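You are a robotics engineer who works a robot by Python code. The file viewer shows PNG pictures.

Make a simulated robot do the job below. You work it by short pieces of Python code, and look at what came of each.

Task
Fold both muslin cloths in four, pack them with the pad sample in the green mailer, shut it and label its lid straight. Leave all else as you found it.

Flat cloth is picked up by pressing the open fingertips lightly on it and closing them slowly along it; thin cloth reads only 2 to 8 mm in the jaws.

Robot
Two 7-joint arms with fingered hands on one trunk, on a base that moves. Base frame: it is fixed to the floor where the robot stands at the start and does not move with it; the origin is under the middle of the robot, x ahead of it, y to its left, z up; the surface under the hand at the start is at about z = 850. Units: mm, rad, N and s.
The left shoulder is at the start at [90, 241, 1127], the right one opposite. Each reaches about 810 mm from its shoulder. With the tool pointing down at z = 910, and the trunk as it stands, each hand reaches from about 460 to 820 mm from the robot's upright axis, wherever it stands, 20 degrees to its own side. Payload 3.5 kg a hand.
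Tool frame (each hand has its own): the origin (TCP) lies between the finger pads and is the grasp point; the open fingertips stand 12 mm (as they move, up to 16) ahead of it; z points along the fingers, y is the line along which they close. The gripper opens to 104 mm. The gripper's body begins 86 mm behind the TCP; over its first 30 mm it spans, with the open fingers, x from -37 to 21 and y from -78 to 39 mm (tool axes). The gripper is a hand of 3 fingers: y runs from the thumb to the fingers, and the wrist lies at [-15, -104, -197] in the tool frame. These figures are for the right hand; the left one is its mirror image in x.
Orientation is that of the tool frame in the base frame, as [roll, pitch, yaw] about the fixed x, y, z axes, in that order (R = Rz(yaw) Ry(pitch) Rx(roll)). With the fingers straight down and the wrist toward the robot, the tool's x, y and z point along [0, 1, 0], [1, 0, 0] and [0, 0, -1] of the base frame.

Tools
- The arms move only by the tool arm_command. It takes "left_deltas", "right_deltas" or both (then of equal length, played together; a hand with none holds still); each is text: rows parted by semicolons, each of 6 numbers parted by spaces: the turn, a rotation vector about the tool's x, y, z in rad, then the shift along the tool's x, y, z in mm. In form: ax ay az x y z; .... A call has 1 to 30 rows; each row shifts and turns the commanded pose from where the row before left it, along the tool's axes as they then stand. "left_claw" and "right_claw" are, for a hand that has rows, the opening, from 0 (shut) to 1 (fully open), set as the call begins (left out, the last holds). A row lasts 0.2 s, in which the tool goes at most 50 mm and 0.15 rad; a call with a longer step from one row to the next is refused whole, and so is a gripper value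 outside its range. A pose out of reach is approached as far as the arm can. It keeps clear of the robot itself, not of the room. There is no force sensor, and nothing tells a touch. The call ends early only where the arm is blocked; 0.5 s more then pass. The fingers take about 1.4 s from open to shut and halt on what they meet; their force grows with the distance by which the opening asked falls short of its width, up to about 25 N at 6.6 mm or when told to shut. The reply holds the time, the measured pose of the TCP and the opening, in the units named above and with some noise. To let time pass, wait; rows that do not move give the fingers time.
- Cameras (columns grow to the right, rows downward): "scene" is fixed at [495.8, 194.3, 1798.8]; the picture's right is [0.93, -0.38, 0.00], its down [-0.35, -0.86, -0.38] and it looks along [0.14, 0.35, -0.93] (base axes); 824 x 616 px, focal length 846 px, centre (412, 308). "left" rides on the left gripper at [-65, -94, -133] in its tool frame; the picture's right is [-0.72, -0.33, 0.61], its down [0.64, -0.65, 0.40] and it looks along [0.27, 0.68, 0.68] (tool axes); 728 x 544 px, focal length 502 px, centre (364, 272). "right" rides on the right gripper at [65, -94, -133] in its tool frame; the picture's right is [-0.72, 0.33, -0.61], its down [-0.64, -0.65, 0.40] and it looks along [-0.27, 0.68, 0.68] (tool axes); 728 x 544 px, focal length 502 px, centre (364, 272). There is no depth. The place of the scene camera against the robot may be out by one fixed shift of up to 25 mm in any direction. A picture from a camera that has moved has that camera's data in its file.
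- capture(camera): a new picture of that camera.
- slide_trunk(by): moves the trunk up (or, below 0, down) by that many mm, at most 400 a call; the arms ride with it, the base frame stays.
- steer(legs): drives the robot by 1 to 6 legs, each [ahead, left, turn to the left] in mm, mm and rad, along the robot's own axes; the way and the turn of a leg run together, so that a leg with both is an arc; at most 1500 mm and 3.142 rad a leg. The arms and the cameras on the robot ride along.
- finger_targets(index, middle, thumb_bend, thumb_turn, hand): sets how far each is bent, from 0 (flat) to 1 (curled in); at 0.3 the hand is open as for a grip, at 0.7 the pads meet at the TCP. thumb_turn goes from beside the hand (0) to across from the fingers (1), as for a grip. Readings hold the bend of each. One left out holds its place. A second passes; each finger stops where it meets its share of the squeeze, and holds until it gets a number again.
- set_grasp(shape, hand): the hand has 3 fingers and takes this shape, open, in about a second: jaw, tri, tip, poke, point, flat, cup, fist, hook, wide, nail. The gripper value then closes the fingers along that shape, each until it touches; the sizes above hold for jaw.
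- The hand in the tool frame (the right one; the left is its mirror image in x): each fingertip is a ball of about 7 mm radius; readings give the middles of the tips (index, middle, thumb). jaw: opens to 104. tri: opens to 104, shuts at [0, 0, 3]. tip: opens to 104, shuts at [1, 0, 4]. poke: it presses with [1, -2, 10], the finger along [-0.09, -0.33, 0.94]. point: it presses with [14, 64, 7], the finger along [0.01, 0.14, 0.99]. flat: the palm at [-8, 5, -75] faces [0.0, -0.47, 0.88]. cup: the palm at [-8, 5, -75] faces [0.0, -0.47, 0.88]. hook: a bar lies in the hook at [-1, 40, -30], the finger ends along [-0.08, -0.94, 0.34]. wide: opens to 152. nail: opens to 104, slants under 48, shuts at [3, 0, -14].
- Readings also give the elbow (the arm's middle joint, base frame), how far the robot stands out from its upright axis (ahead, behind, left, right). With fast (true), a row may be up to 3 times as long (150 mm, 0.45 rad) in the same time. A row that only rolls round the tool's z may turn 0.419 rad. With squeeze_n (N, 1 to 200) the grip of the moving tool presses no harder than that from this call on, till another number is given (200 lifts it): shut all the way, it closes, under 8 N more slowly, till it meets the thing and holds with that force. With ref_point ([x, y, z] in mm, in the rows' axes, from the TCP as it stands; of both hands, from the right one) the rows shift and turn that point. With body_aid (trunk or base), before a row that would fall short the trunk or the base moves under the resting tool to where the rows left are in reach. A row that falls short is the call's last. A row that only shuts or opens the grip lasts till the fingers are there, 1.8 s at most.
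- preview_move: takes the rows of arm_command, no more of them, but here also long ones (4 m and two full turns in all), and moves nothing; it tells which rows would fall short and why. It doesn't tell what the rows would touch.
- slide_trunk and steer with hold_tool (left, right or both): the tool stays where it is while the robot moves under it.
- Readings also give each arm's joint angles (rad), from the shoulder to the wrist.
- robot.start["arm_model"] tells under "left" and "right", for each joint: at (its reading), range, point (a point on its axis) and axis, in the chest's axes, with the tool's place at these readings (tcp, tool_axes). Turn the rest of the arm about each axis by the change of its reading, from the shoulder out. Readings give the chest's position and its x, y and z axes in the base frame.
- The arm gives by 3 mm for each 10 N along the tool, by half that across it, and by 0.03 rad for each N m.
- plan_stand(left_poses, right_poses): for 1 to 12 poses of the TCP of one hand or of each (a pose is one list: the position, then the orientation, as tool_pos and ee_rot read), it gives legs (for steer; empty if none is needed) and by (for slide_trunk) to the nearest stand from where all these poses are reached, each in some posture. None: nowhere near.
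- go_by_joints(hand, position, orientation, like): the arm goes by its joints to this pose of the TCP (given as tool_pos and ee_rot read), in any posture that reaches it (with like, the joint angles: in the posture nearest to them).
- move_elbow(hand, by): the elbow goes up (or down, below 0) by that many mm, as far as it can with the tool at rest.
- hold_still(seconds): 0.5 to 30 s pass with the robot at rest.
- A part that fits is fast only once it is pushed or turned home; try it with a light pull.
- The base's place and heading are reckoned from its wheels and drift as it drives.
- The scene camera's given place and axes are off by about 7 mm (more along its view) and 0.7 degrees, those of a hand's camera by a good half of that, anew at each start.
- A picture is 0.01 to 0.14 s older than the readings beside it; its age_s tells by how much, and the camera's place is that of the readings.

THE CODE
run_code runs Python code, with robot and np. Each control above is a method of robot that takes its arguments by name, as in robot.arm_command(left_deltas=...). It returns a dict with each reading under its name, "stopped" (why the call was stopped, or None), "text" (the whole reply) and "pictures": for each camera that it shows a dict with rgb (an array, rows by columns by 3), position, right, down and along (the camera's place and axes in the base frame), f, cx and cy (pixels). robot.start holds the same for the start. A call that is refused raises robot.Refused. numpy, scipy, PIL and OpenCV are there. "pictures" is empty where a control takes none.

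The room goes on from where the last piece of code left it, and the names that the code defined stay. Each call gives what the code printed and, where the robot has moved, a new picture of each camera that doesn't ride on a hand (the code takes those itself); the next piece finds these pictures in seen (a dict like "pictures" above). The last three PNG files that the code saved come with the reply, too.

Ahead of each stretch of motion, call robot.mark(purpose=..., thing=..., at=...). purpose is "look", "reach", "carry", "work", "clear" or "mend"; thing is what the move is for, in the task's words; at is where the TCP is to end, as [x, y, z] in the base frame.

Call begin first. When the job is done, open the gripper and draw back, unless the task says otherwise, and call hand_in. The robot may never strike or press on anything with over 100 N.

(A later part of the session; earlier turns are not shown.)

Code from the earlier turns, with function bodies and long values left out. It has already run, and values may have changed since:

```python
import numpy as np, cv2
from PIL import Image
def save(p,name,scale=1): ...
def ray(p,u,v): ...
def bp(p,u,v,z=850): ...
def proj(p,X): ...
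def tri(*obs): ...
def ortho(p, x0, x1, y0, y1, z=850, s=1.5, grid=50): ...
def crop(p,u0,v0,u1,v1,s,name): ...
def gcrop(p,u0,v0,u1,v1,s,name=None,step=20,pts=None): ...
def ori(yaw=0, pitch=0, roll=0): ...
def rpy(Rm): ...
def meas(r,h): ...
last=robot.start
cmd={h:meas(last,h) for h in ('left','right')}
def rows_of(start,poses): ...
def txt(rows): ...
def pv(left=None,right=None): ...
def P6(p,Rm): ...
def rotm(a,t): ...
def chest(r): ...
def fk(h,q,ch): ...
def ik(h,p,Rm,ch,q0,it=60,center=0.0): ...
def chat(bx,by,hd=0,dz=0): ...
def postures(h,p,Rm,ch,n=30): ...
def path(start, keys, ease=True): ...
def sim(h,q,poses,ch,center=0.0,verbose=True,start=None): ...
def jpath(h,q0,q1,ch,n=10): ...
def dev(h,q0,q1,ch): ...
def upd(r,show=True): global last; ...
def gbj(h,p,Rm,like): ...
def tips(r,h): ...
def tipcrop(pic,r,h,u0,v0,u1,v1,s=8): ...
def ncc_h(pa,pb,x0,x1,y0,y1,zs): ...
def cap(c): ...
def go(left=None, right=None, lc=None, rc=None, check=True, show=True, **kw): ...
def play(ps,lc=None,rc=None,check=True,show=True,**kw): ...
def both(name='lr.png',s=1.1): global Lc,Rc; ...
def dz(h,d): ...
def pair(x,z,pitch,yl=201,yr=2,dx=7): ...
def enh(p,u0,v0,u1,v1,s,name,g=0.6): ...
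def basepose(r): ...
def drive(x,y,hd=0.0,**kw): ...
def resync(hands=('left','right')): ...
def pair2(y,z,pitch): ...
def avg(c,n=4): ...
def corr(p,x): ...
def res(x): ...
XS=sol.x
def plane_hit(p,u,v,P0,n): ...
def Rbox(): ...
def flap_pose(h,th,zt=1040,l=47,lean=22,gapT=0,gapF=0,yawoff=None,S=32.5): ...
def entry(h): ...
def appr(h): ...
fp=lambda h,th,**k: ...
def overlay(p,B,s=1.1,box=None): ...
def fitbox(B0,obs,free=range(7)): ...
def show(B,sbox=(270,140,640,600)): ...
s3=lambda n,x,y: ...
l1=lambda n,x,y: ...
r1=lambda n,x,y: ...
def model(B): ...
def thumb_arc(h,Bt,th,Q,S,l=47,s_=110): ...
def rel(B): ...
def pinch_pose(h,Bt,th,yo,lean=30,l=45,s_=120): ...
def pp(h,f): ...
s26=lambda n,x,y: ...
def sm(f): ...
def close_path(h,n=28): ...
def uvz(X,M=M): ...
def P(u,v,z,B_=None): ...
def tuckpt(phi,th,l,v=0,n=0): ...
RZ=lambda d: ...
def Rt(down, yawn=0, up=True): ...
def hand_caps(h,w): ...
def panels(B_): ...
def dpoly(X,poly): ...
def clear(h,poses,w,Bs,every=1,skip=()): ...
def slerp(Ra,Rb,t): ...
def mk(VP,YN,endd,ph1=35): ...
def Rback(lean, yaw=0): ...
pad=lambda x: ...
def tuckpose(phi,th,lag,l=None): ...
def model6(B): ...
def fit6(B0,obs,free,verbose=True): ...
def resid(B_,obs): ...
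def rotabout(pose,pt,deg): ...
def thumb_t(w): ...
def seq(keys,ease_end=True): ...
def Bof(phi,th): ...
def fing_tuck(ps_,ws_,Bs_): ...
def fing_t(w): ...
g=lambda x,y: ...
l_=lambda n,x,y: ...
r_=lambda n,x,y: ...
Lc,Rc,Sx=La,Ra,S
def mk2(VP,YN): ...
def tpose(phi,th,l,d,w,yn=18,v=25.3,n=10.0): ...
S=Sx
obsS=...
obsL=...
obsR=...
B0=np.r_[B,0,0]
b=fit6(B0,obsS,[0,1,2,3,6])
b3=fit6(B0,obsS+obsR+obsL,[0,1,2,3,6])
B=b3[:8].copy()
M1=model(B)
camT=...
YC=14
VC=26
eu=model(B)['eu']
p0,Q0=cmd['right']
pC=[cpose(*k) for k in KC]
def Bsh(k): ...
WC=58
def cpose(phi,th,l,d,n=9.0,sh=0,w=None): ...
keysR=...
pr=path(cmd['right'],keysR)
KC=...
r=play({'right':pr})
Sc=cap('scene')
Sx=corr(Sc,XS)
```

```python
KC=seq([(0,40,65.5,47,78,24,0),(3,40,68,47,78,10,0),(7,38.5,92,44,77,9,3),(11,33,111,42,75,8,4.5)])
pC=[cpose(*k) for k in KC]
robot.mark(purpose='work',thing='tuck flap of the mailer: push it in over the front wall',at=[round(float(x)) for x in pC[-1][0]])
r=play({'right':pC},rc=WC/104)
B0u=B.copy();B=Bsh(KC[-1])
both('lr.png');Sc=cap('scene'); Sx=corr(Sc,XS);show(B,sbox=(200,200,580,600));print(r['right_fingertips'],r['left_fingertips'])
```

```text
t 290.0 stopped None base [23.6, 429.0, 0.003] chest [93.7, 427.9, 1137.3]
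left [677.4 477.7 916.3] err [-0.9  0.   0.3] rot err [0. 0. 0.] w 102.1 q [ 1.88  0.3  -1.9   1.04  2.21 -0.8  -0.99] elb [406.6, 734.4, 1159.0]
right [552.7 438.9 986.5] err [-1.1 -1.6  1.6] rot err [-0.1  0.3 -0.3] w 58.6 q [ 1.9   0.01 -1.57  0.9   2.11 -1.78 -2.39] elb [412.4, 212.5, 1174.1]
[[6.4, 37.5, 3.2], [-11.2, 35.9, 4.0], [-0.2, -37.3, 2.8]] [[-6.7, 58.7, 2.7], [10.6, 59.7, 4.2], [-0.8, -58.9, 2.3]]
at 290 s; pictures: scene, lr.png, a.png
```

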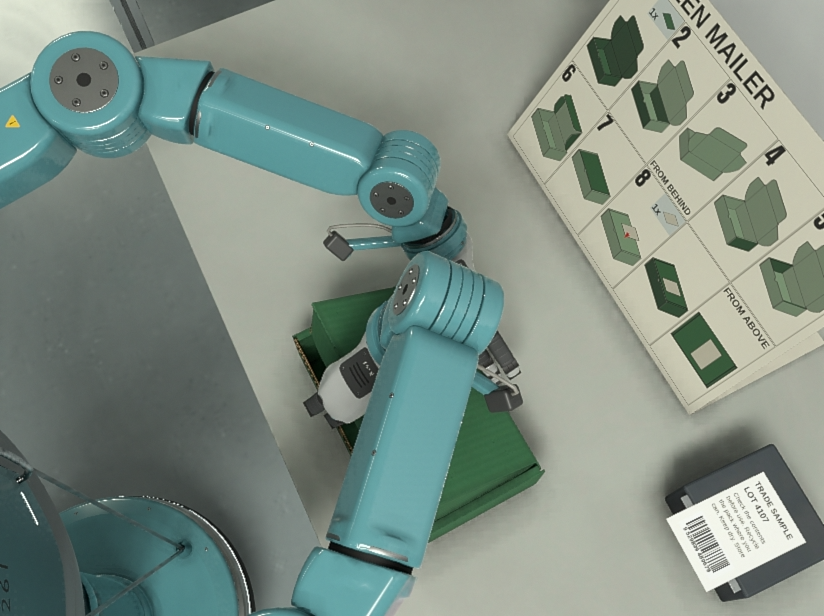

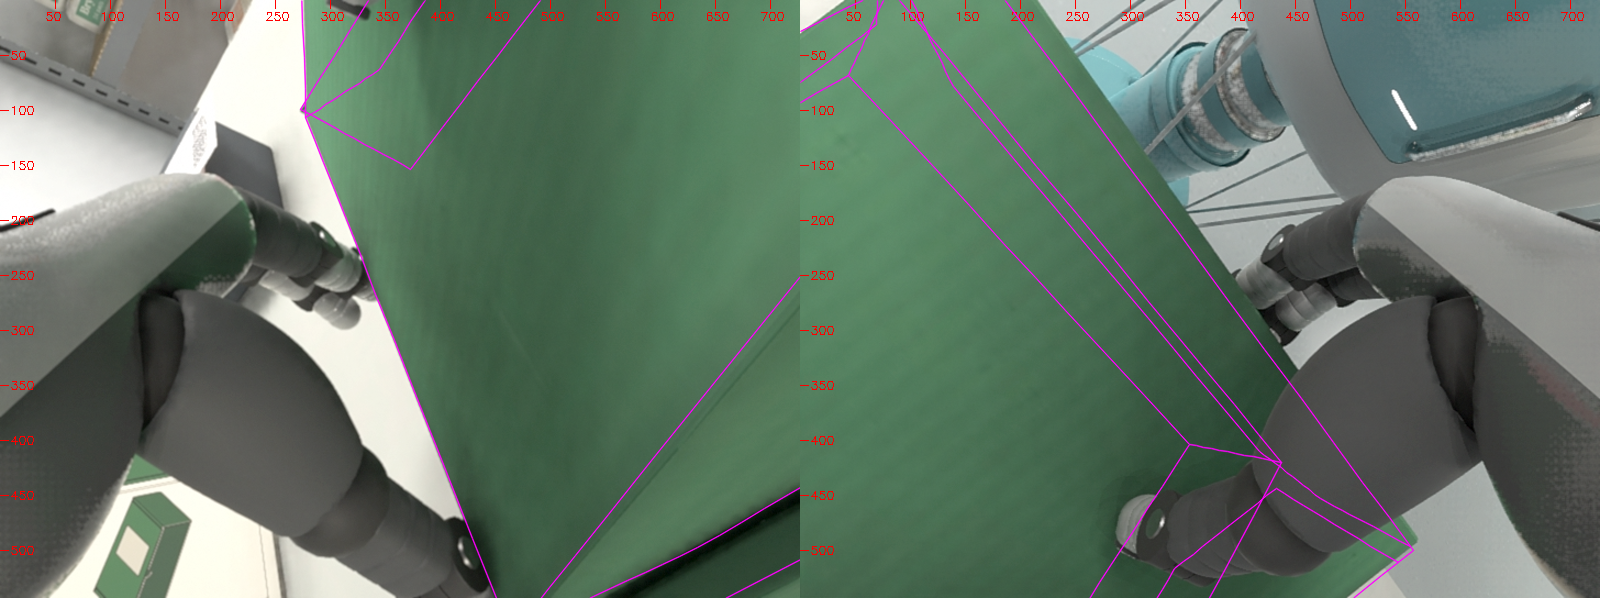

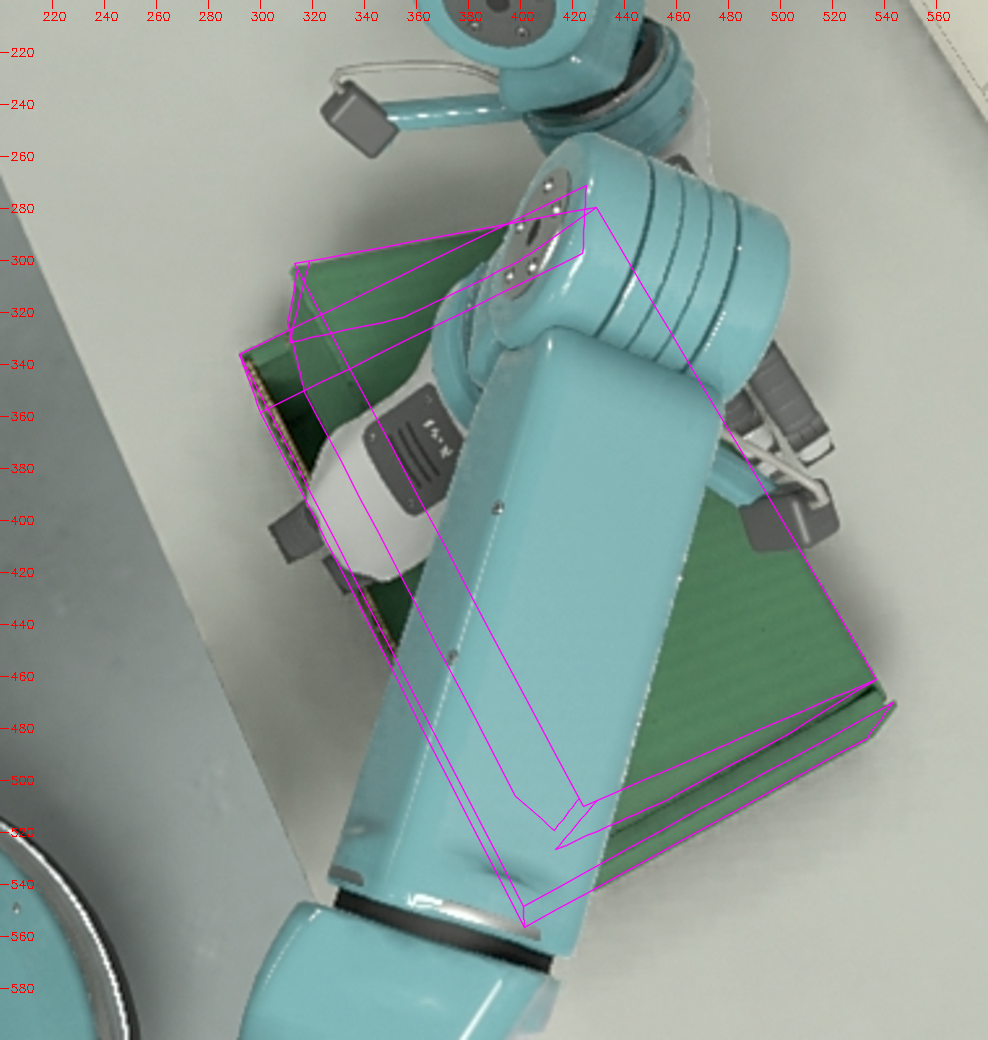

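```python
Sa=avg('scene');S=corr(Sa,XS)
M1=model(B)
gcrop(S,280,285,380,470,6,'a.png',step=10,pts=[M1['t2L'],M1['t2L']-40*M1['ev'],M1['t1L'],M1['FLt'],M1['FLt']+3*M1['eu']-60*M1['ev'],M1['lidL']])
```

```text
at 290 s; pictures: a.png
```

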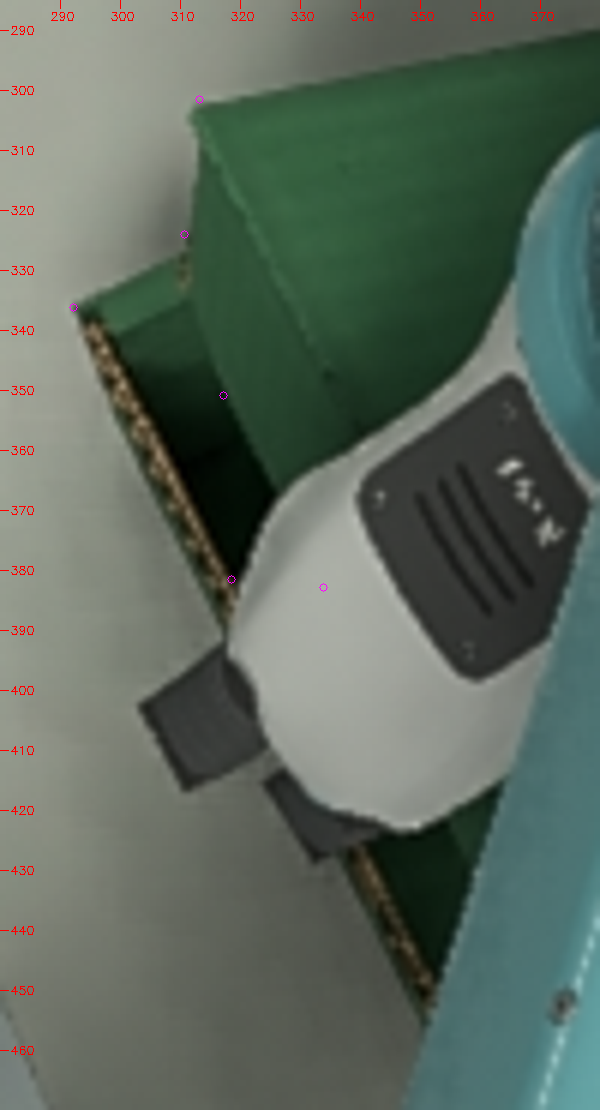

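```python
Bk=B.copy();B=B0u.copy()
KC=seq([(0,33,111,42,75,8,4.5),(4,26.5,111,41,72,8,4.5),(8,20.5,105.5,41,67,8,4.5)])
pC=[cpose(*k) for k in KC]
robot.mark(purpose='work',thing='tuck flap of the mailer: lower it inside the front wall',at=[round(float(x)) for x in pC[-1][0]])
r=play({'right':pC})
B=Bsh(KC[-1])
both('lr.png');Sc=cap('scene'); Sx=corr(Sc,XS);show(B,sbox=(200,200,580,600));print(r['right_fingertips'],r['left_fingertips'],[uvz(t,model(B)) for t in tips(last,'right')])
```

```text
t 292.1 stopped None base [23.6, 429.0, 0.003] chest [93.0, 427.6, 1134.9]
left [679.1 478.3 916.2] err [0.8 0.6 0.2] rot err [-0.1  0.   0. ] w 96.6 q [ 1.88  0.3  -1.9   1.04  2.21 -0.8  -0.99] elb [406.6, 734.4, 1159.0]
right [540.9 438.2 959.8] err [-0.3 -1.   2.1] rot err [-0.2  0.1 -0.4] w 59.6 q [ 1.9   0.15 -1.62  1.25  2.03 -1.56 -2.26] elb [415.8, 169.9, 1174.3]
[[5.5, 36.3, 5.3], [-11.2, 35.9, 4.0], [0.2, -38.3, 2.7]] [[-6.2, 59.2, 3.0], [10.6, 59.7, 4.2], [0.1, -60.4, 0.8]] [array([-160.8,   17.8,  939.7]), array([-162.4,   33.7,  944.7]), array([-93.5,  22. , 972.3])]
at 292 s; pictures: scene, lr.png, a.png
```

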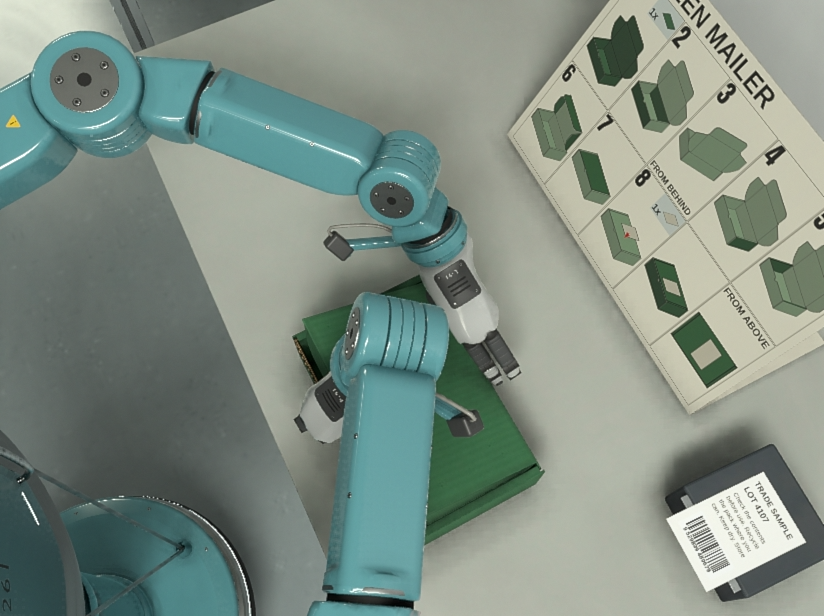

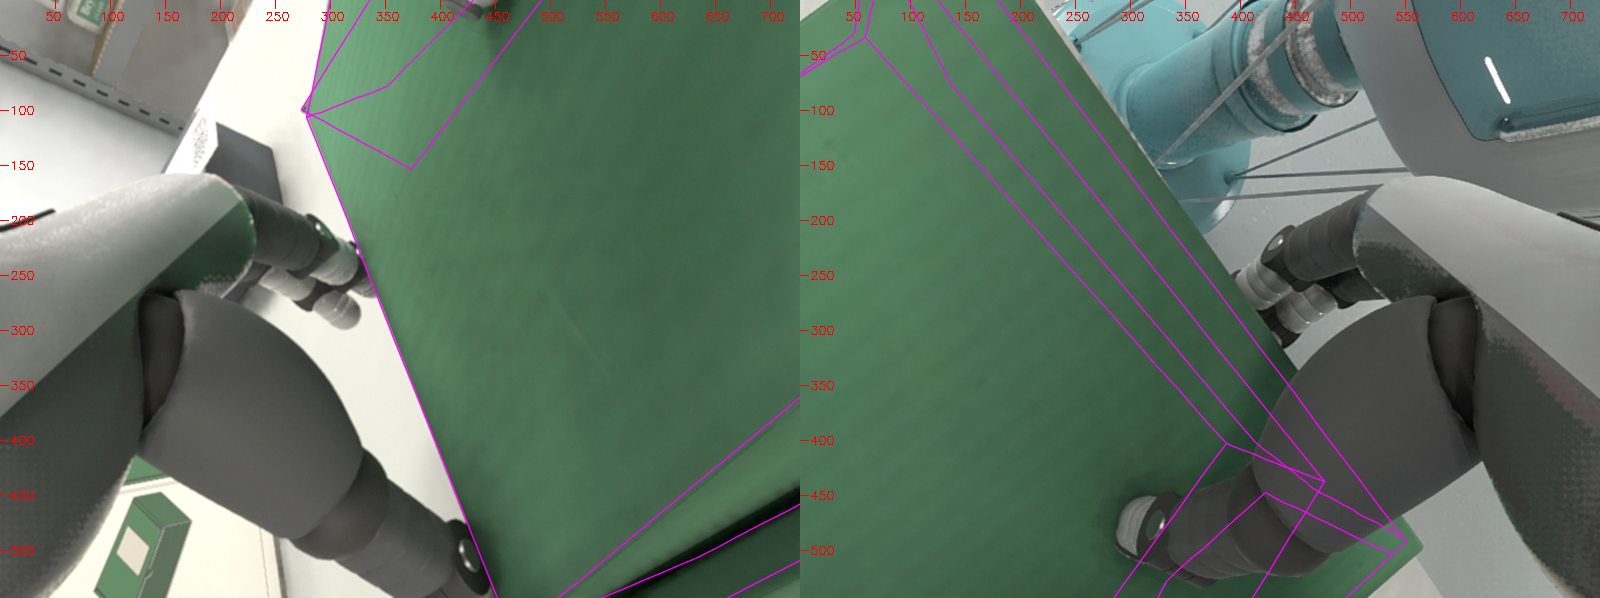

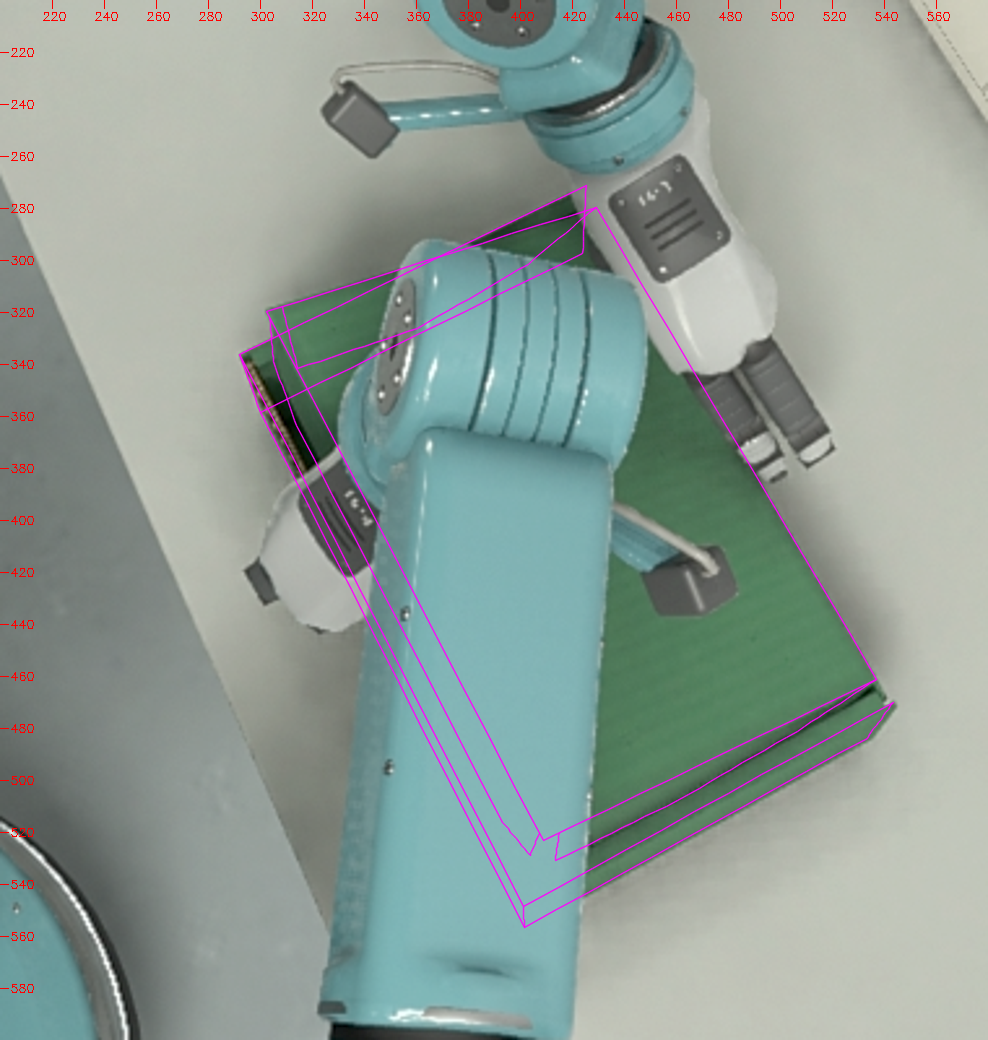

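```python
Qc=cmd['right'][1]
def thumb_on_lid(phi,s,n,v=22):
    f=np.radians(phi);return P(-s*np.cos(f)+n*np.sin(f),v,925+s*np.sin(f)+n*np.cos(f))
T0=cmd['right'][0]+Qc@np.array([0.2,-38,2.7]);print(uvz(T0,model(B)))
pD=[];BD=[];wD=[]
n=11
for k in range(1,n+1):
    w=min(104,59+45*k/2.6);f=sm((k-2)/(n-2));ph=20.5*(1-f)
    T=thumb_on_lid(ph,103,10-3.5*f)
    T=T+(T0-thumb_on_lid(20.5,103,10))*(1-sm(k/4))
    pD.append((T-Qc@np.array([0,-(8+w/2),2.3]),Qc));BD.append(Bof(ph,min(105.5,88+ph)));wD.append(w)
clear('right',pD,wD,BD)
robot.mark(purpose='work',thing='lid of the mailer: press it shut',at=[round(float(x)) for x in pD[-1][0]])
r=play({'right':pD},rc=1)
B=BD[-1].copy()
both('lr.png');Sc=cap('scene'); Sx=corr(Sc,XS);show(B,sbox=(200,200,580,600));print(r['right_fingertips'],[uvz(t,model(B)) for t in tips(last,'right')])
```

```text
[-93.4  23.1 970.1]
0 [-136.7   22.4  954.2] [(0, 'lid', 'th'), (5, 'front', 'idx'), (13, 'tuck', 'idx')]
1 [-144.5   22.   950.9] [(0, 'lid', 'th'), (19, 'front', 'idx'), (28, 'tuck', 'idx')]
2 [-149.7   21.6  947.7] [(1, 'lid', 'th'), (29, 'front', 'idx'), (35, 'tuck', 'th')]
3 [-151.2   21.4  944.4] [(0, 'lid', 'th'), (31, 'front', 'idx'), (36, 'tuck', 'th')]
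4 [-153.1   21.4  939.4] [(0, 'lid', 'th'), (33, 'front', 'idx'), (38, 'tuck', 'th')]
5 [-155.1   21.4  933.3] [(-1, 'lid', 'th'), (35, 'front', 'idx'), (39, 'tuck', 'th')]
6 [-156.8   21.4  926.8] [(-1, 'lid', 'th'), (36, 'front', 'idx'), (40, 'tuck', 'idx')]
7 [-158.    21.4  920.5] [(-2, 'lid', 'th'), (34, 'table', 'idx'), (37, 'front', 'idx')]
8 [-158.7   21.4  915.2] [(-2, 'lid', 'th'), (29, 'table', 'idx'), (38, 'front', 'idx')]
9 [-159.    21.4  911.5] [(-3, 'lid', 'th'), (25, 'table', 'idx'), (38, 'front', 'idx')]
10 [-159.1   21.4  910.1] [(-3, 'lid', 'th'), (24, 'table', 'idx'), (39, 'front', 'idx')]
t 294.8 stopped None base [23.6, 429.0, 0.003] chest [92.8, 427.6, 1135.4]
left [678.2 477.8 915.9] err [-0.1  0.1 -0.1] rot err [ 0.   0.  -0.1] w 94.9 q [ 1.88  0.3  -1.9   1.04  2.21 -0.8  -0.99] elb [406.6, 734.4, 1159.0]
right [512.1 433.5 912.9] err [ 0.3 -1.5  2.8] rot err [ 0.  -0.1 -0.4] w 101.3 q [ 1.83  0.21 -1.67  1.44  1.97 -1.44 -2.17] elb [412.0, 150.8, 1150.1]
[[5.8, 57.9, 2.5], [-10.8, 58.9, 3.7], [-0.3, -59.6, 1.0]] [array([-210.8,   15.3,  886.7]), array([-212.7,   31.7,  888.9]), array([-103.8,   20.1,  935.4])]
at 296 s; pictures: scene, lr.png, a.png
```

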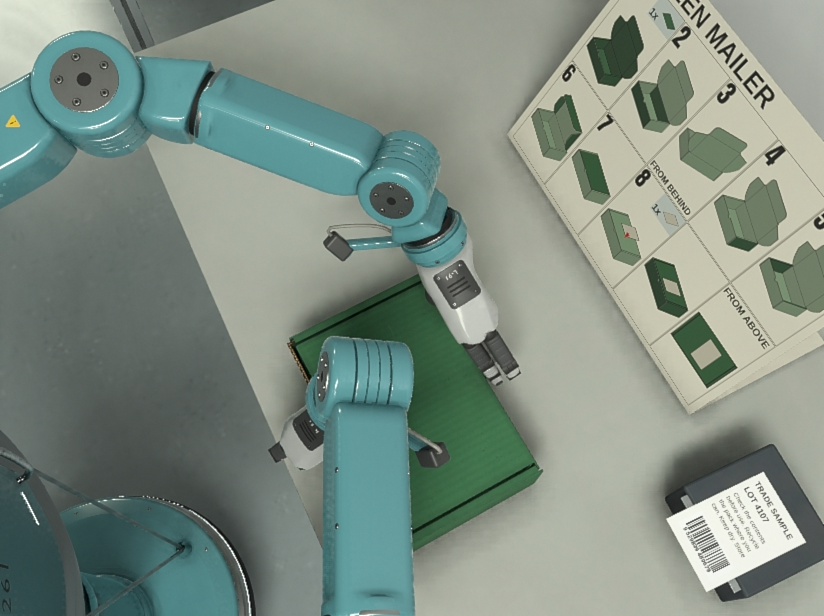

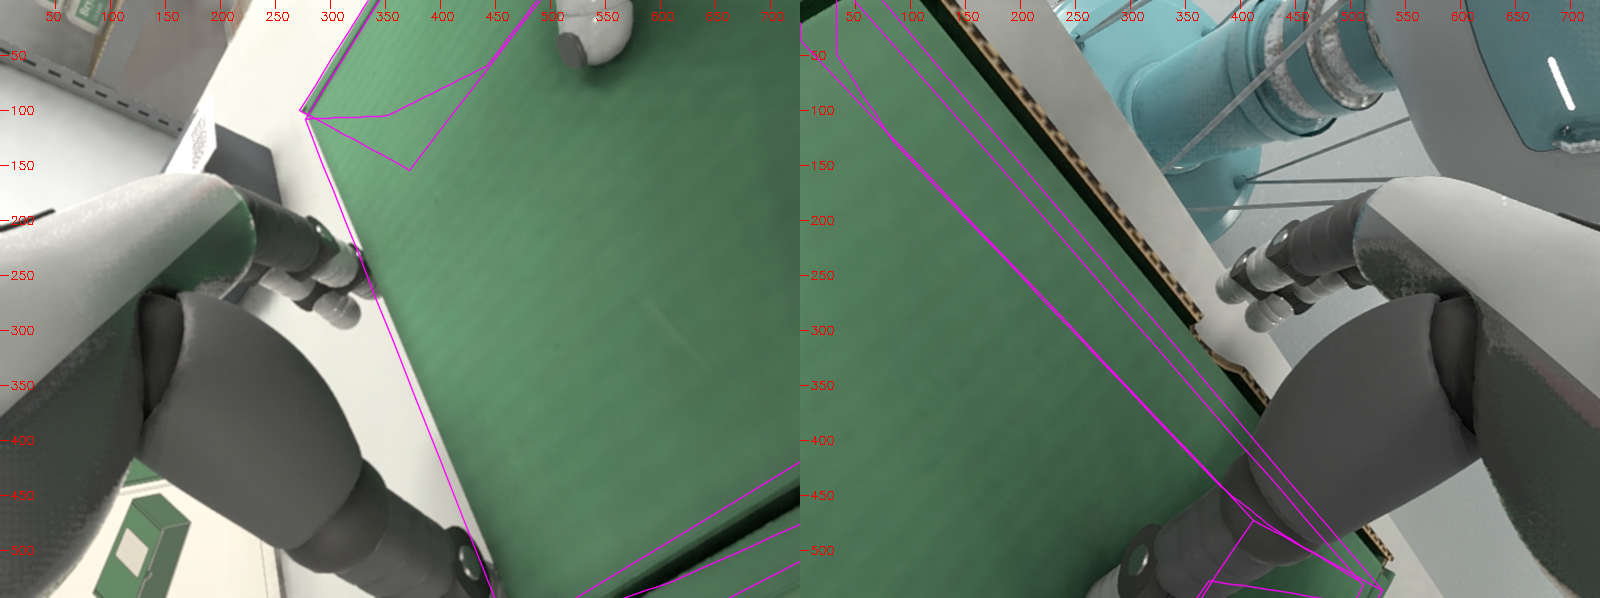

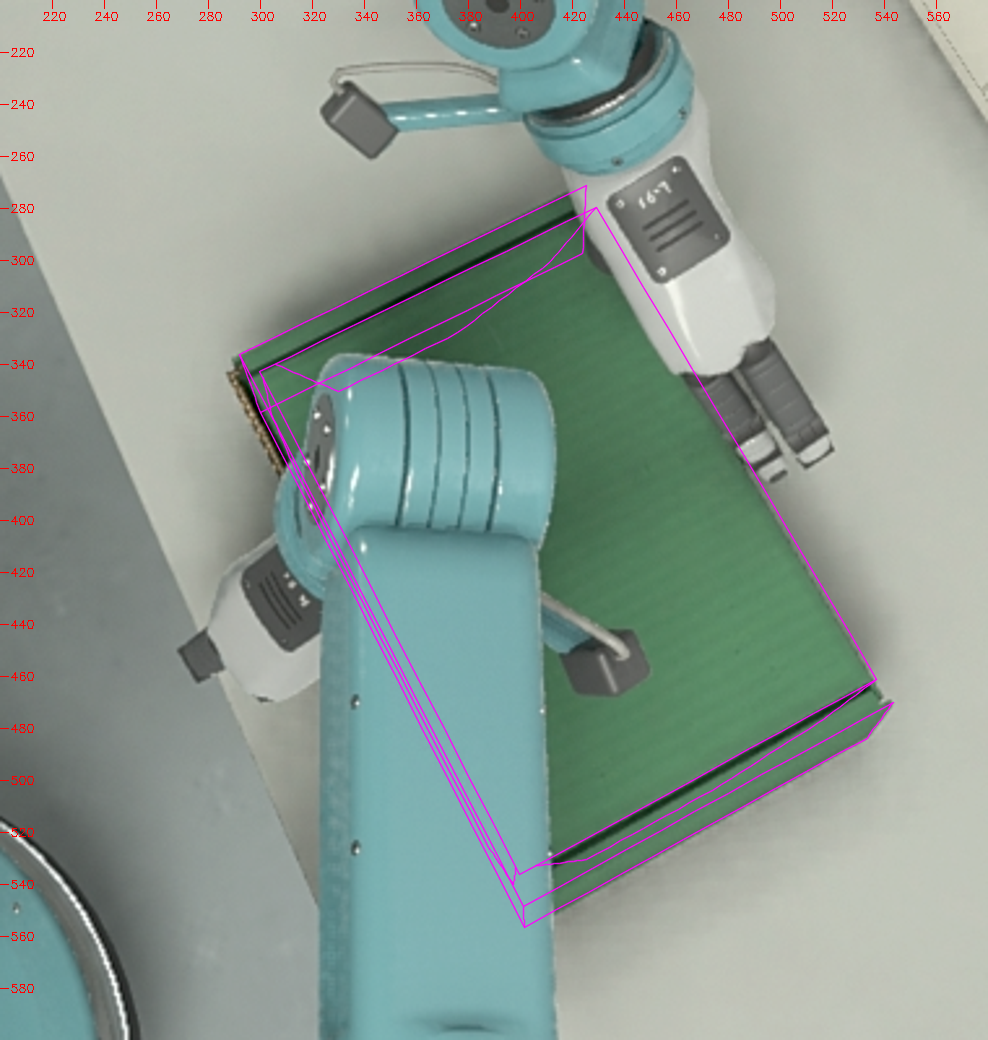

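```python
Sa=avg('scene');S=corr(Sa,XS);La=avg('left');Ra=avg('right')
a=gcrop(S,275,320,335,390,8,step=10);b=gcrop(S,400,450,560,560,5,step=10)
H=max(a.shape[0],b.shape[0]);pad=lambda x:np.pad(x,((0,H-x.shape[0]),(0,0),(0,0)))
Image.fromarray(np.hstack([pad(a),pad(b)])).save('a.png')
gcrop(La,240,0,728,544,2,'c.png',step=40);gcrop(Ra,60,0,620,544,2,'b.png',step=40)
```

```text
at 303 s; pictures: a.png, c.png, b.png
```

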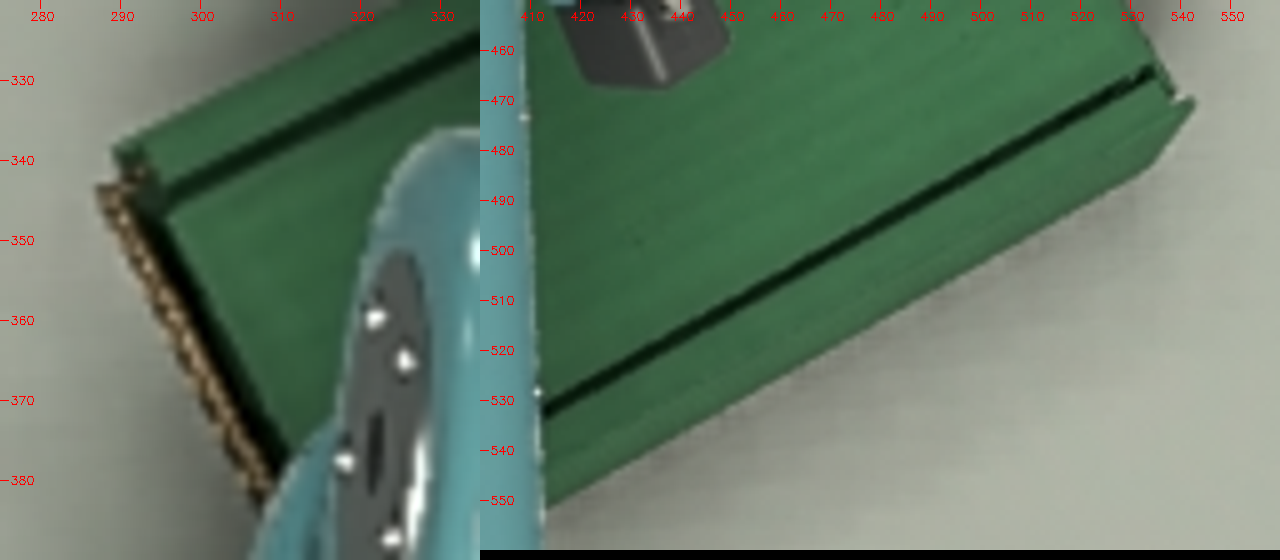

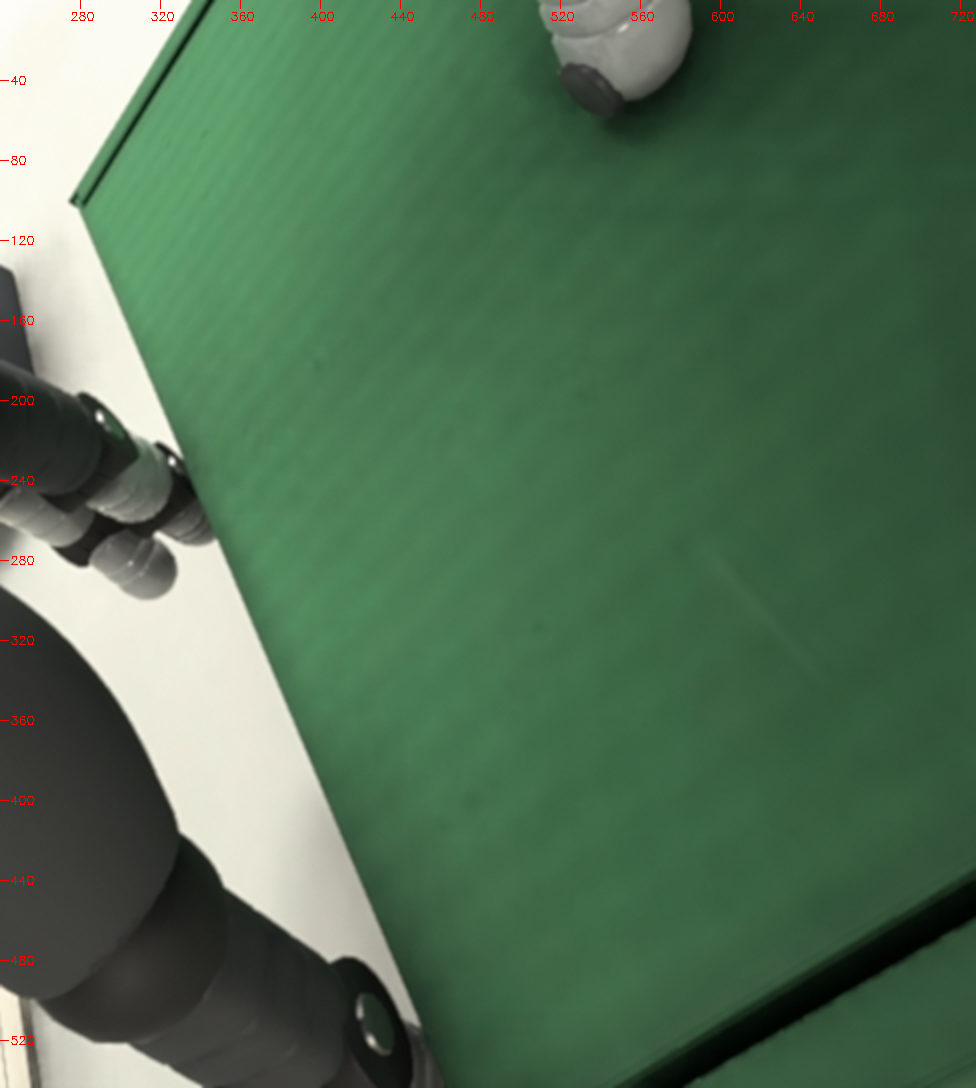

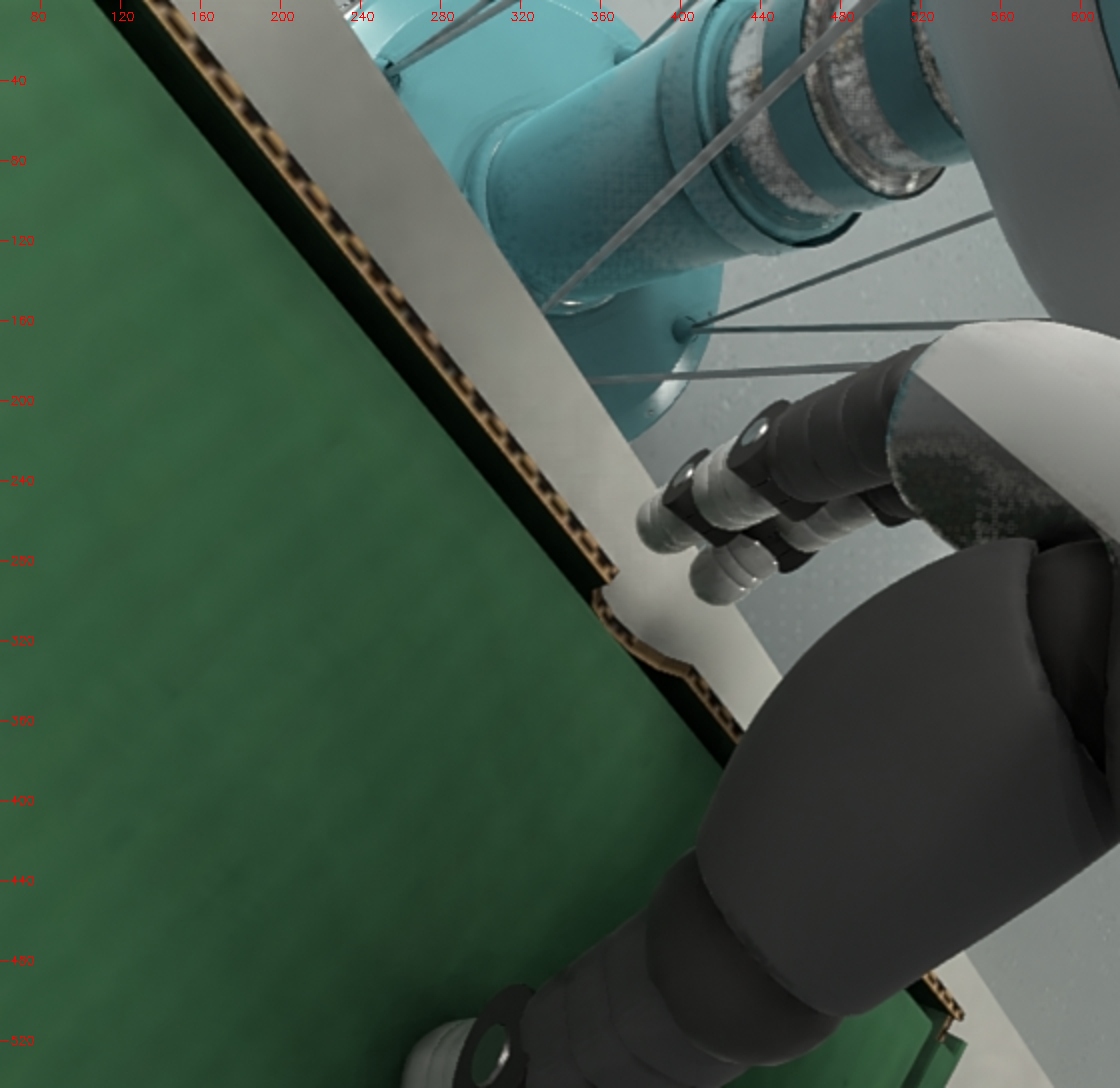

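```python
B[0]=670.3;B[1]=429.5
p0,Q0=cmd['right'];Qw=Rt(70,6)
fw=lambda u,z:(P(u,32,z)-Qw@fing_t(104),Qw)
keysR=[(2,p0+[0,0,-3],Q0),(3,p0+[0,0,-3],Q0),(6,p0+[4,1,16],Q0),(10,*fw(-184,913)),(13,*fw(-167,913))]
pr=path(cmd['right'],keysR)
clear('right',pr,104,B)
robot.mark(purpose='work',thing='mailer: press the lid home and the front wall upright',at=[round(float(x)) for x in pr[-1][0]])
r=play({'right':pr})
both('lr.png');Sc=cap('scene'); Sx=corr(Sc,XS);print(r['right_fingertips'],[uvz(t,model(B)) for t in tips(last,'right')])
gcrop(Sx,270,260,570,570,3,'a.png')
```

```text
0 [-157.1   21.5  908.5] [(-4, 'lid', 'th'), (22, 'table', 'idx'), (37, 'front', 'idx')]
1 [-157.1   21.5  907.1] [(-6, 'lid', 'th'), (21, 'table', 'idx'), (37, 'front', 'idx')]
2 [-157.1   21.5  907.1] [(-6, 'lid', 'th'), (21, 'table', 'idx'), (37, 'front', 'idx')]
3 [-156.5   21.5  911.2] [(-2, 'lid', 'th'), (25, 'table', 'idx'), (36, 'front', 'idx')]
4 [-155.    21.7  919.5] [(7, 'lid', 'th'), (33, 'table', 'idx'), (34, 'front', 'idx')]
5 [-153.    22.   926.1] [(13, 'lid', 'th'), (32, 'front', 'idx'), (36, 'tuck', 'idx')]
6 [-149.3   23.3  929.8] [(17, 'lid', 'th'), (29, 'front', 'idx'), (32, 'tuck', 'idx')]
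7 [-143.2   25.6  933.1] [(19, 'lid', 'th'), (23, 'front', 'idx'), (27, 'tuck', 'idx')]
8 [-136.2   27.9  935.5] [(17, 'front', 'idx'), (20, 'lid', 'th'), (21, 'tuck', 'idx')]
9 [-129.7   29.1  936.4] [(11, 'front', 'idx'), (14, 'tuck', 'idx'), (18, 'lid', 'mid')]
10 [-123.    29.3  936.4] [(4, 'front', 'idx'), (8, 'tuck', 'idx'), (12, 'lid', 'mid')]
11 [-116.4   29.2  936.4] [(-3, 'front', 'idx'), (1, 'tuck', 'idx'), (6, 'lid', 'mid')]
12 [-112.7   29.1  936.4] [(-6, 'front', 'idx'), (-2, 'tuck', 'idx'), (2, 'lid', 'mid')]
t 306.5 stopped None base [23.6, 429.0, 0.003] chest [92.9, 427.6, 1135.3]
left [679.  478.7 915.9] err [ 0.7  1.  -0.1] rot err [-0.  -0.1  0. ] w 95.7 q [ 1.88  0.3  -1.9   1.04  2.21 -0.8  -0.99] elb [406.6, 734.4, 1159.0]
right [554.6 446.5 938.7] err [-0.6 -0.6  2.3] rot err [-0.2  0.4 -0.3] w 95.1 q [ 1.87 -0.03 -1.66  0.97  2.   -1.68 -2.28] elb [412.7, 224.6, 1161.5]
[[5.8, 61.5, 2.8], [-10.2, 61.8, 2.7], [-0.3, -59.6, 1.0]] [array([-170.2,   23.3,  914.9]), array([-171. ,   39.2,  916.4]), array([-56.9,  28.8, 957.8])]
at 308 s; pictures: scene, lr.png, a.png
```

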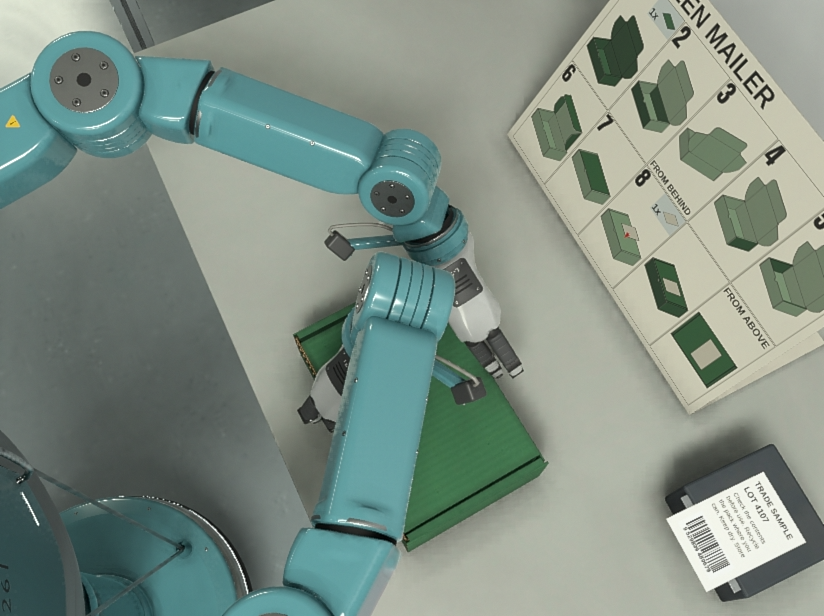

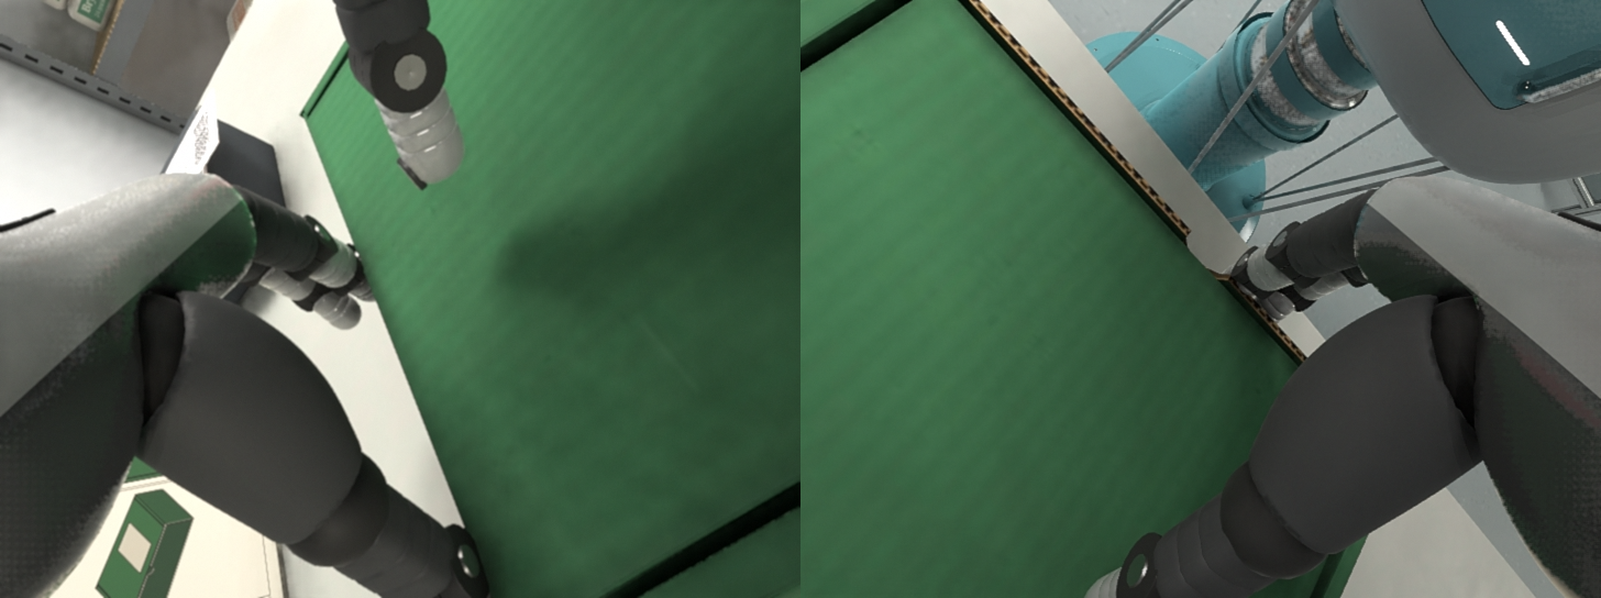

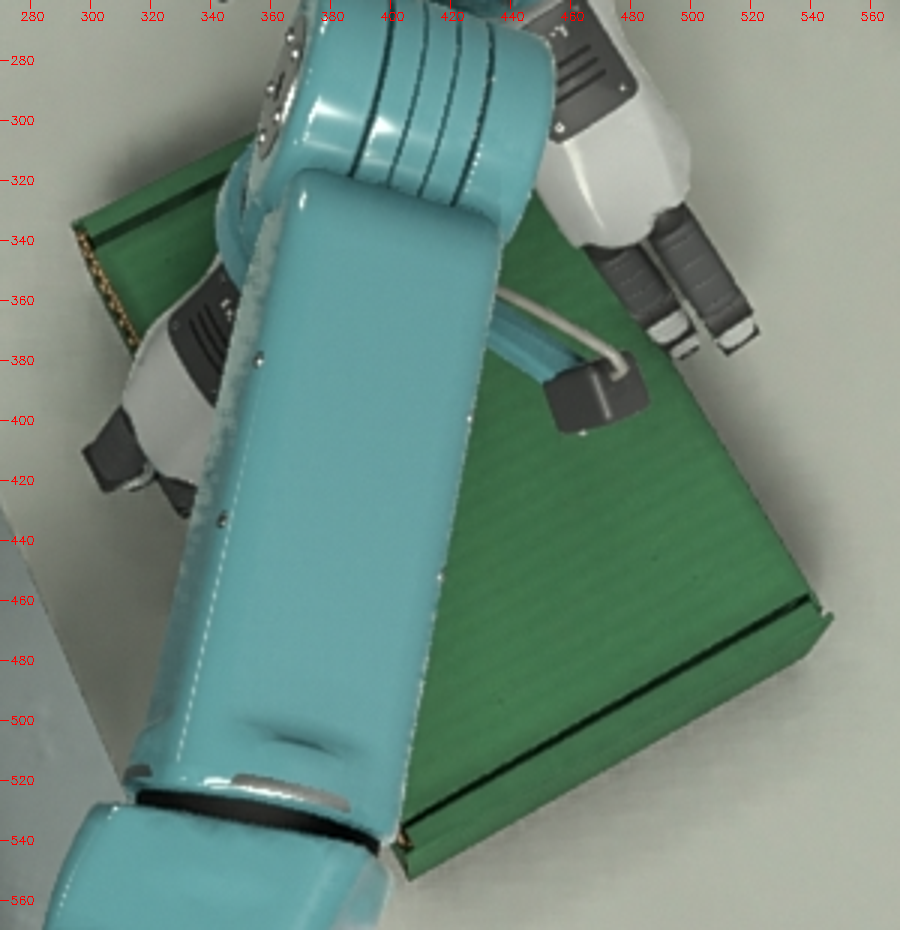

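```python
Sa=avg('scene');S=corr(Sa,XS)
gcrop(S,650,430,824,616,6,'a.png',step=10)
La=avg('left');gcrop(La,130,80,290,290,5,'b.png',step=10)
```

```text
at 312 s; pictures: a.png, b.png
```

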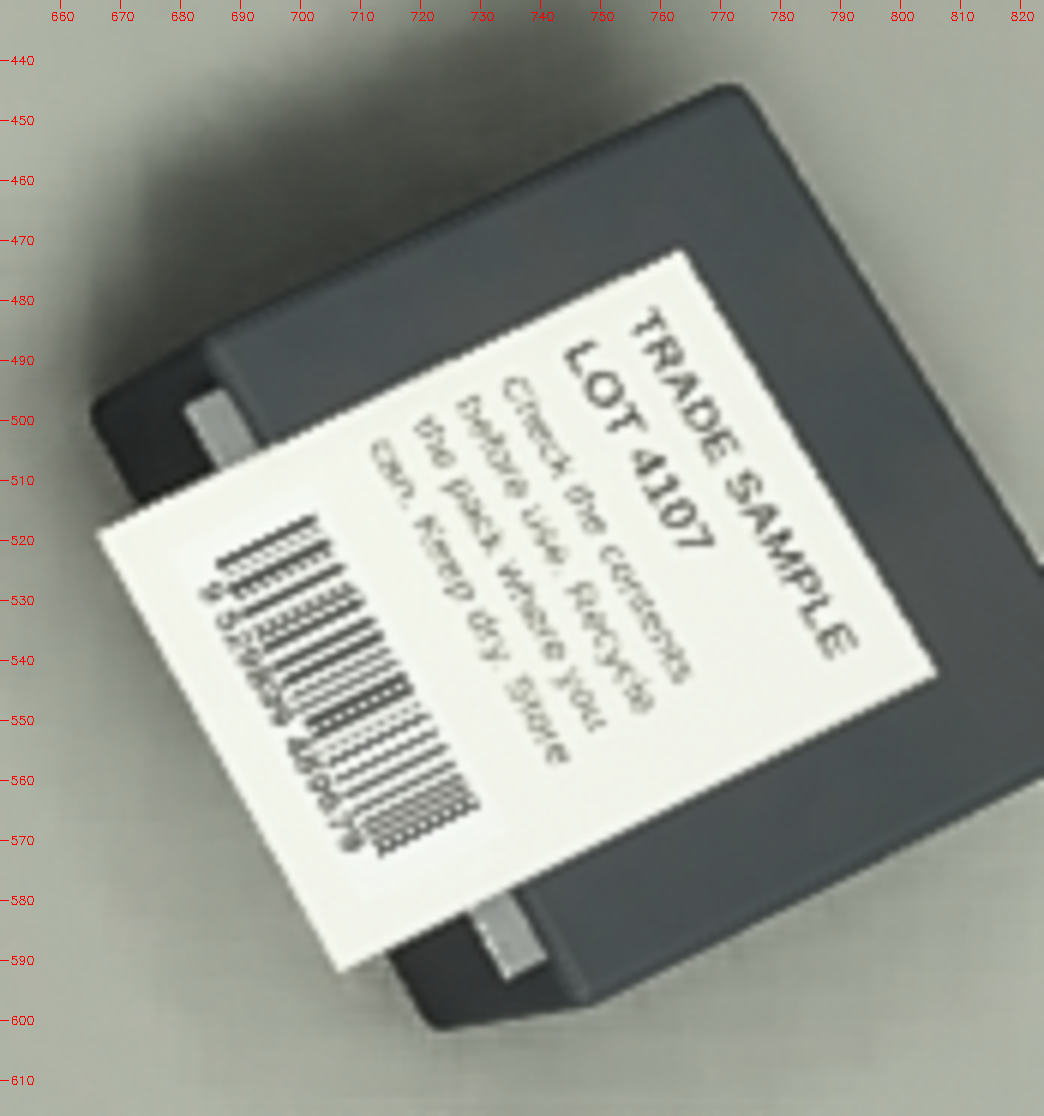

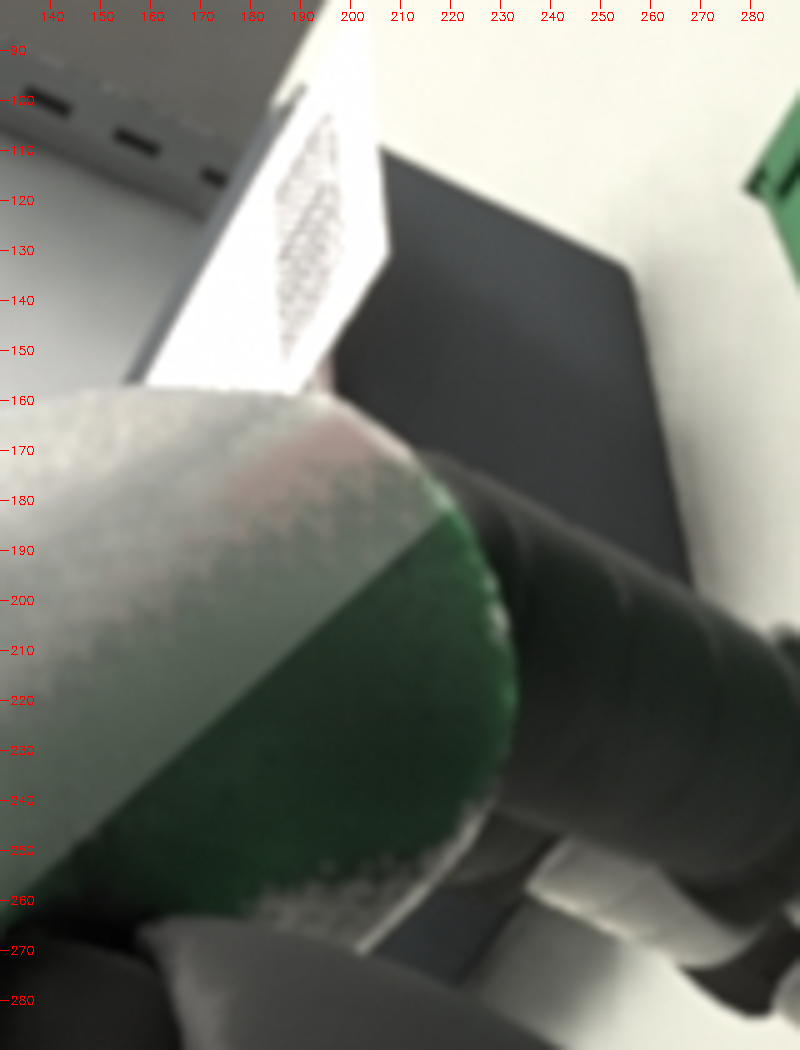

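```python
X,e=tri((S,665.8,518.7),(La,208,131));print('FL',X,e)
X2,e=tri((S,665,498),(La,256,134));print('dispenser front left bottom',X2,e)
for z in (X[2],):
    Cn={n:bp(S,u,v,z) for n,u,v in [('FL',665.8,518.7),('FR',706.3,592),('BL',763.8,471.3),('BR',806.3,542.5),('topFL',684,487),('topFR',747,597.5)]}
    print({k:v.round(1) for k,v in Cn.items()})
print('roller',[bp(S,u,v,X[2]-4).round(1) for u,v in [(680.5,498),(734.5,593.5),(687,494.5),(741,590)]])
d1=Cn['BL']-Cn['FL'];d2=Cn['BR']-Cn['FR'];d3=Cn['FL']-Cn['FR'];d4=Cn['BL']-Cn['BR']
print([round(np.linalg.norm(d),1) for d in (d1,d2,d3,d4)],[round(np.degrees(np.arctan2(d[1],d[0])),1) for d in (d1,d2,d3,d4)])
```

```text
FL [779.  212.5 921.5] [0.6 0.6]
dispenser front left bottom [777.1 225.1 897.7] [20. 20.]
{'FL': array([779.5, 212.8, 921.5]), 'FR': array([782. , 135.8, 921.5]), 'BL': array([896.4, 216.5, 921.5]), 'BR': array([898.2, 138.8, 921.5]), 'topFL': array([812.2, 233.7, 921.5]), 'topFR': array([816.2, 116.2, 921.5])}
roller [array([804.9, 225.4, 917.5]), array([808.3, 123.8, 917.5]), array([812.8, 226. , 917.5]), array([815.9, 124.2, 917.5])]
[np.float64(116.9), np.float64(116.2), np.float64(77.0), np.float64(77.8)] [np.float64(1.9), np.float64(1.5), np.float64(91.9), np.float64(91.3)]
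at 312 s; pictures: none, as the robot has not moved
```

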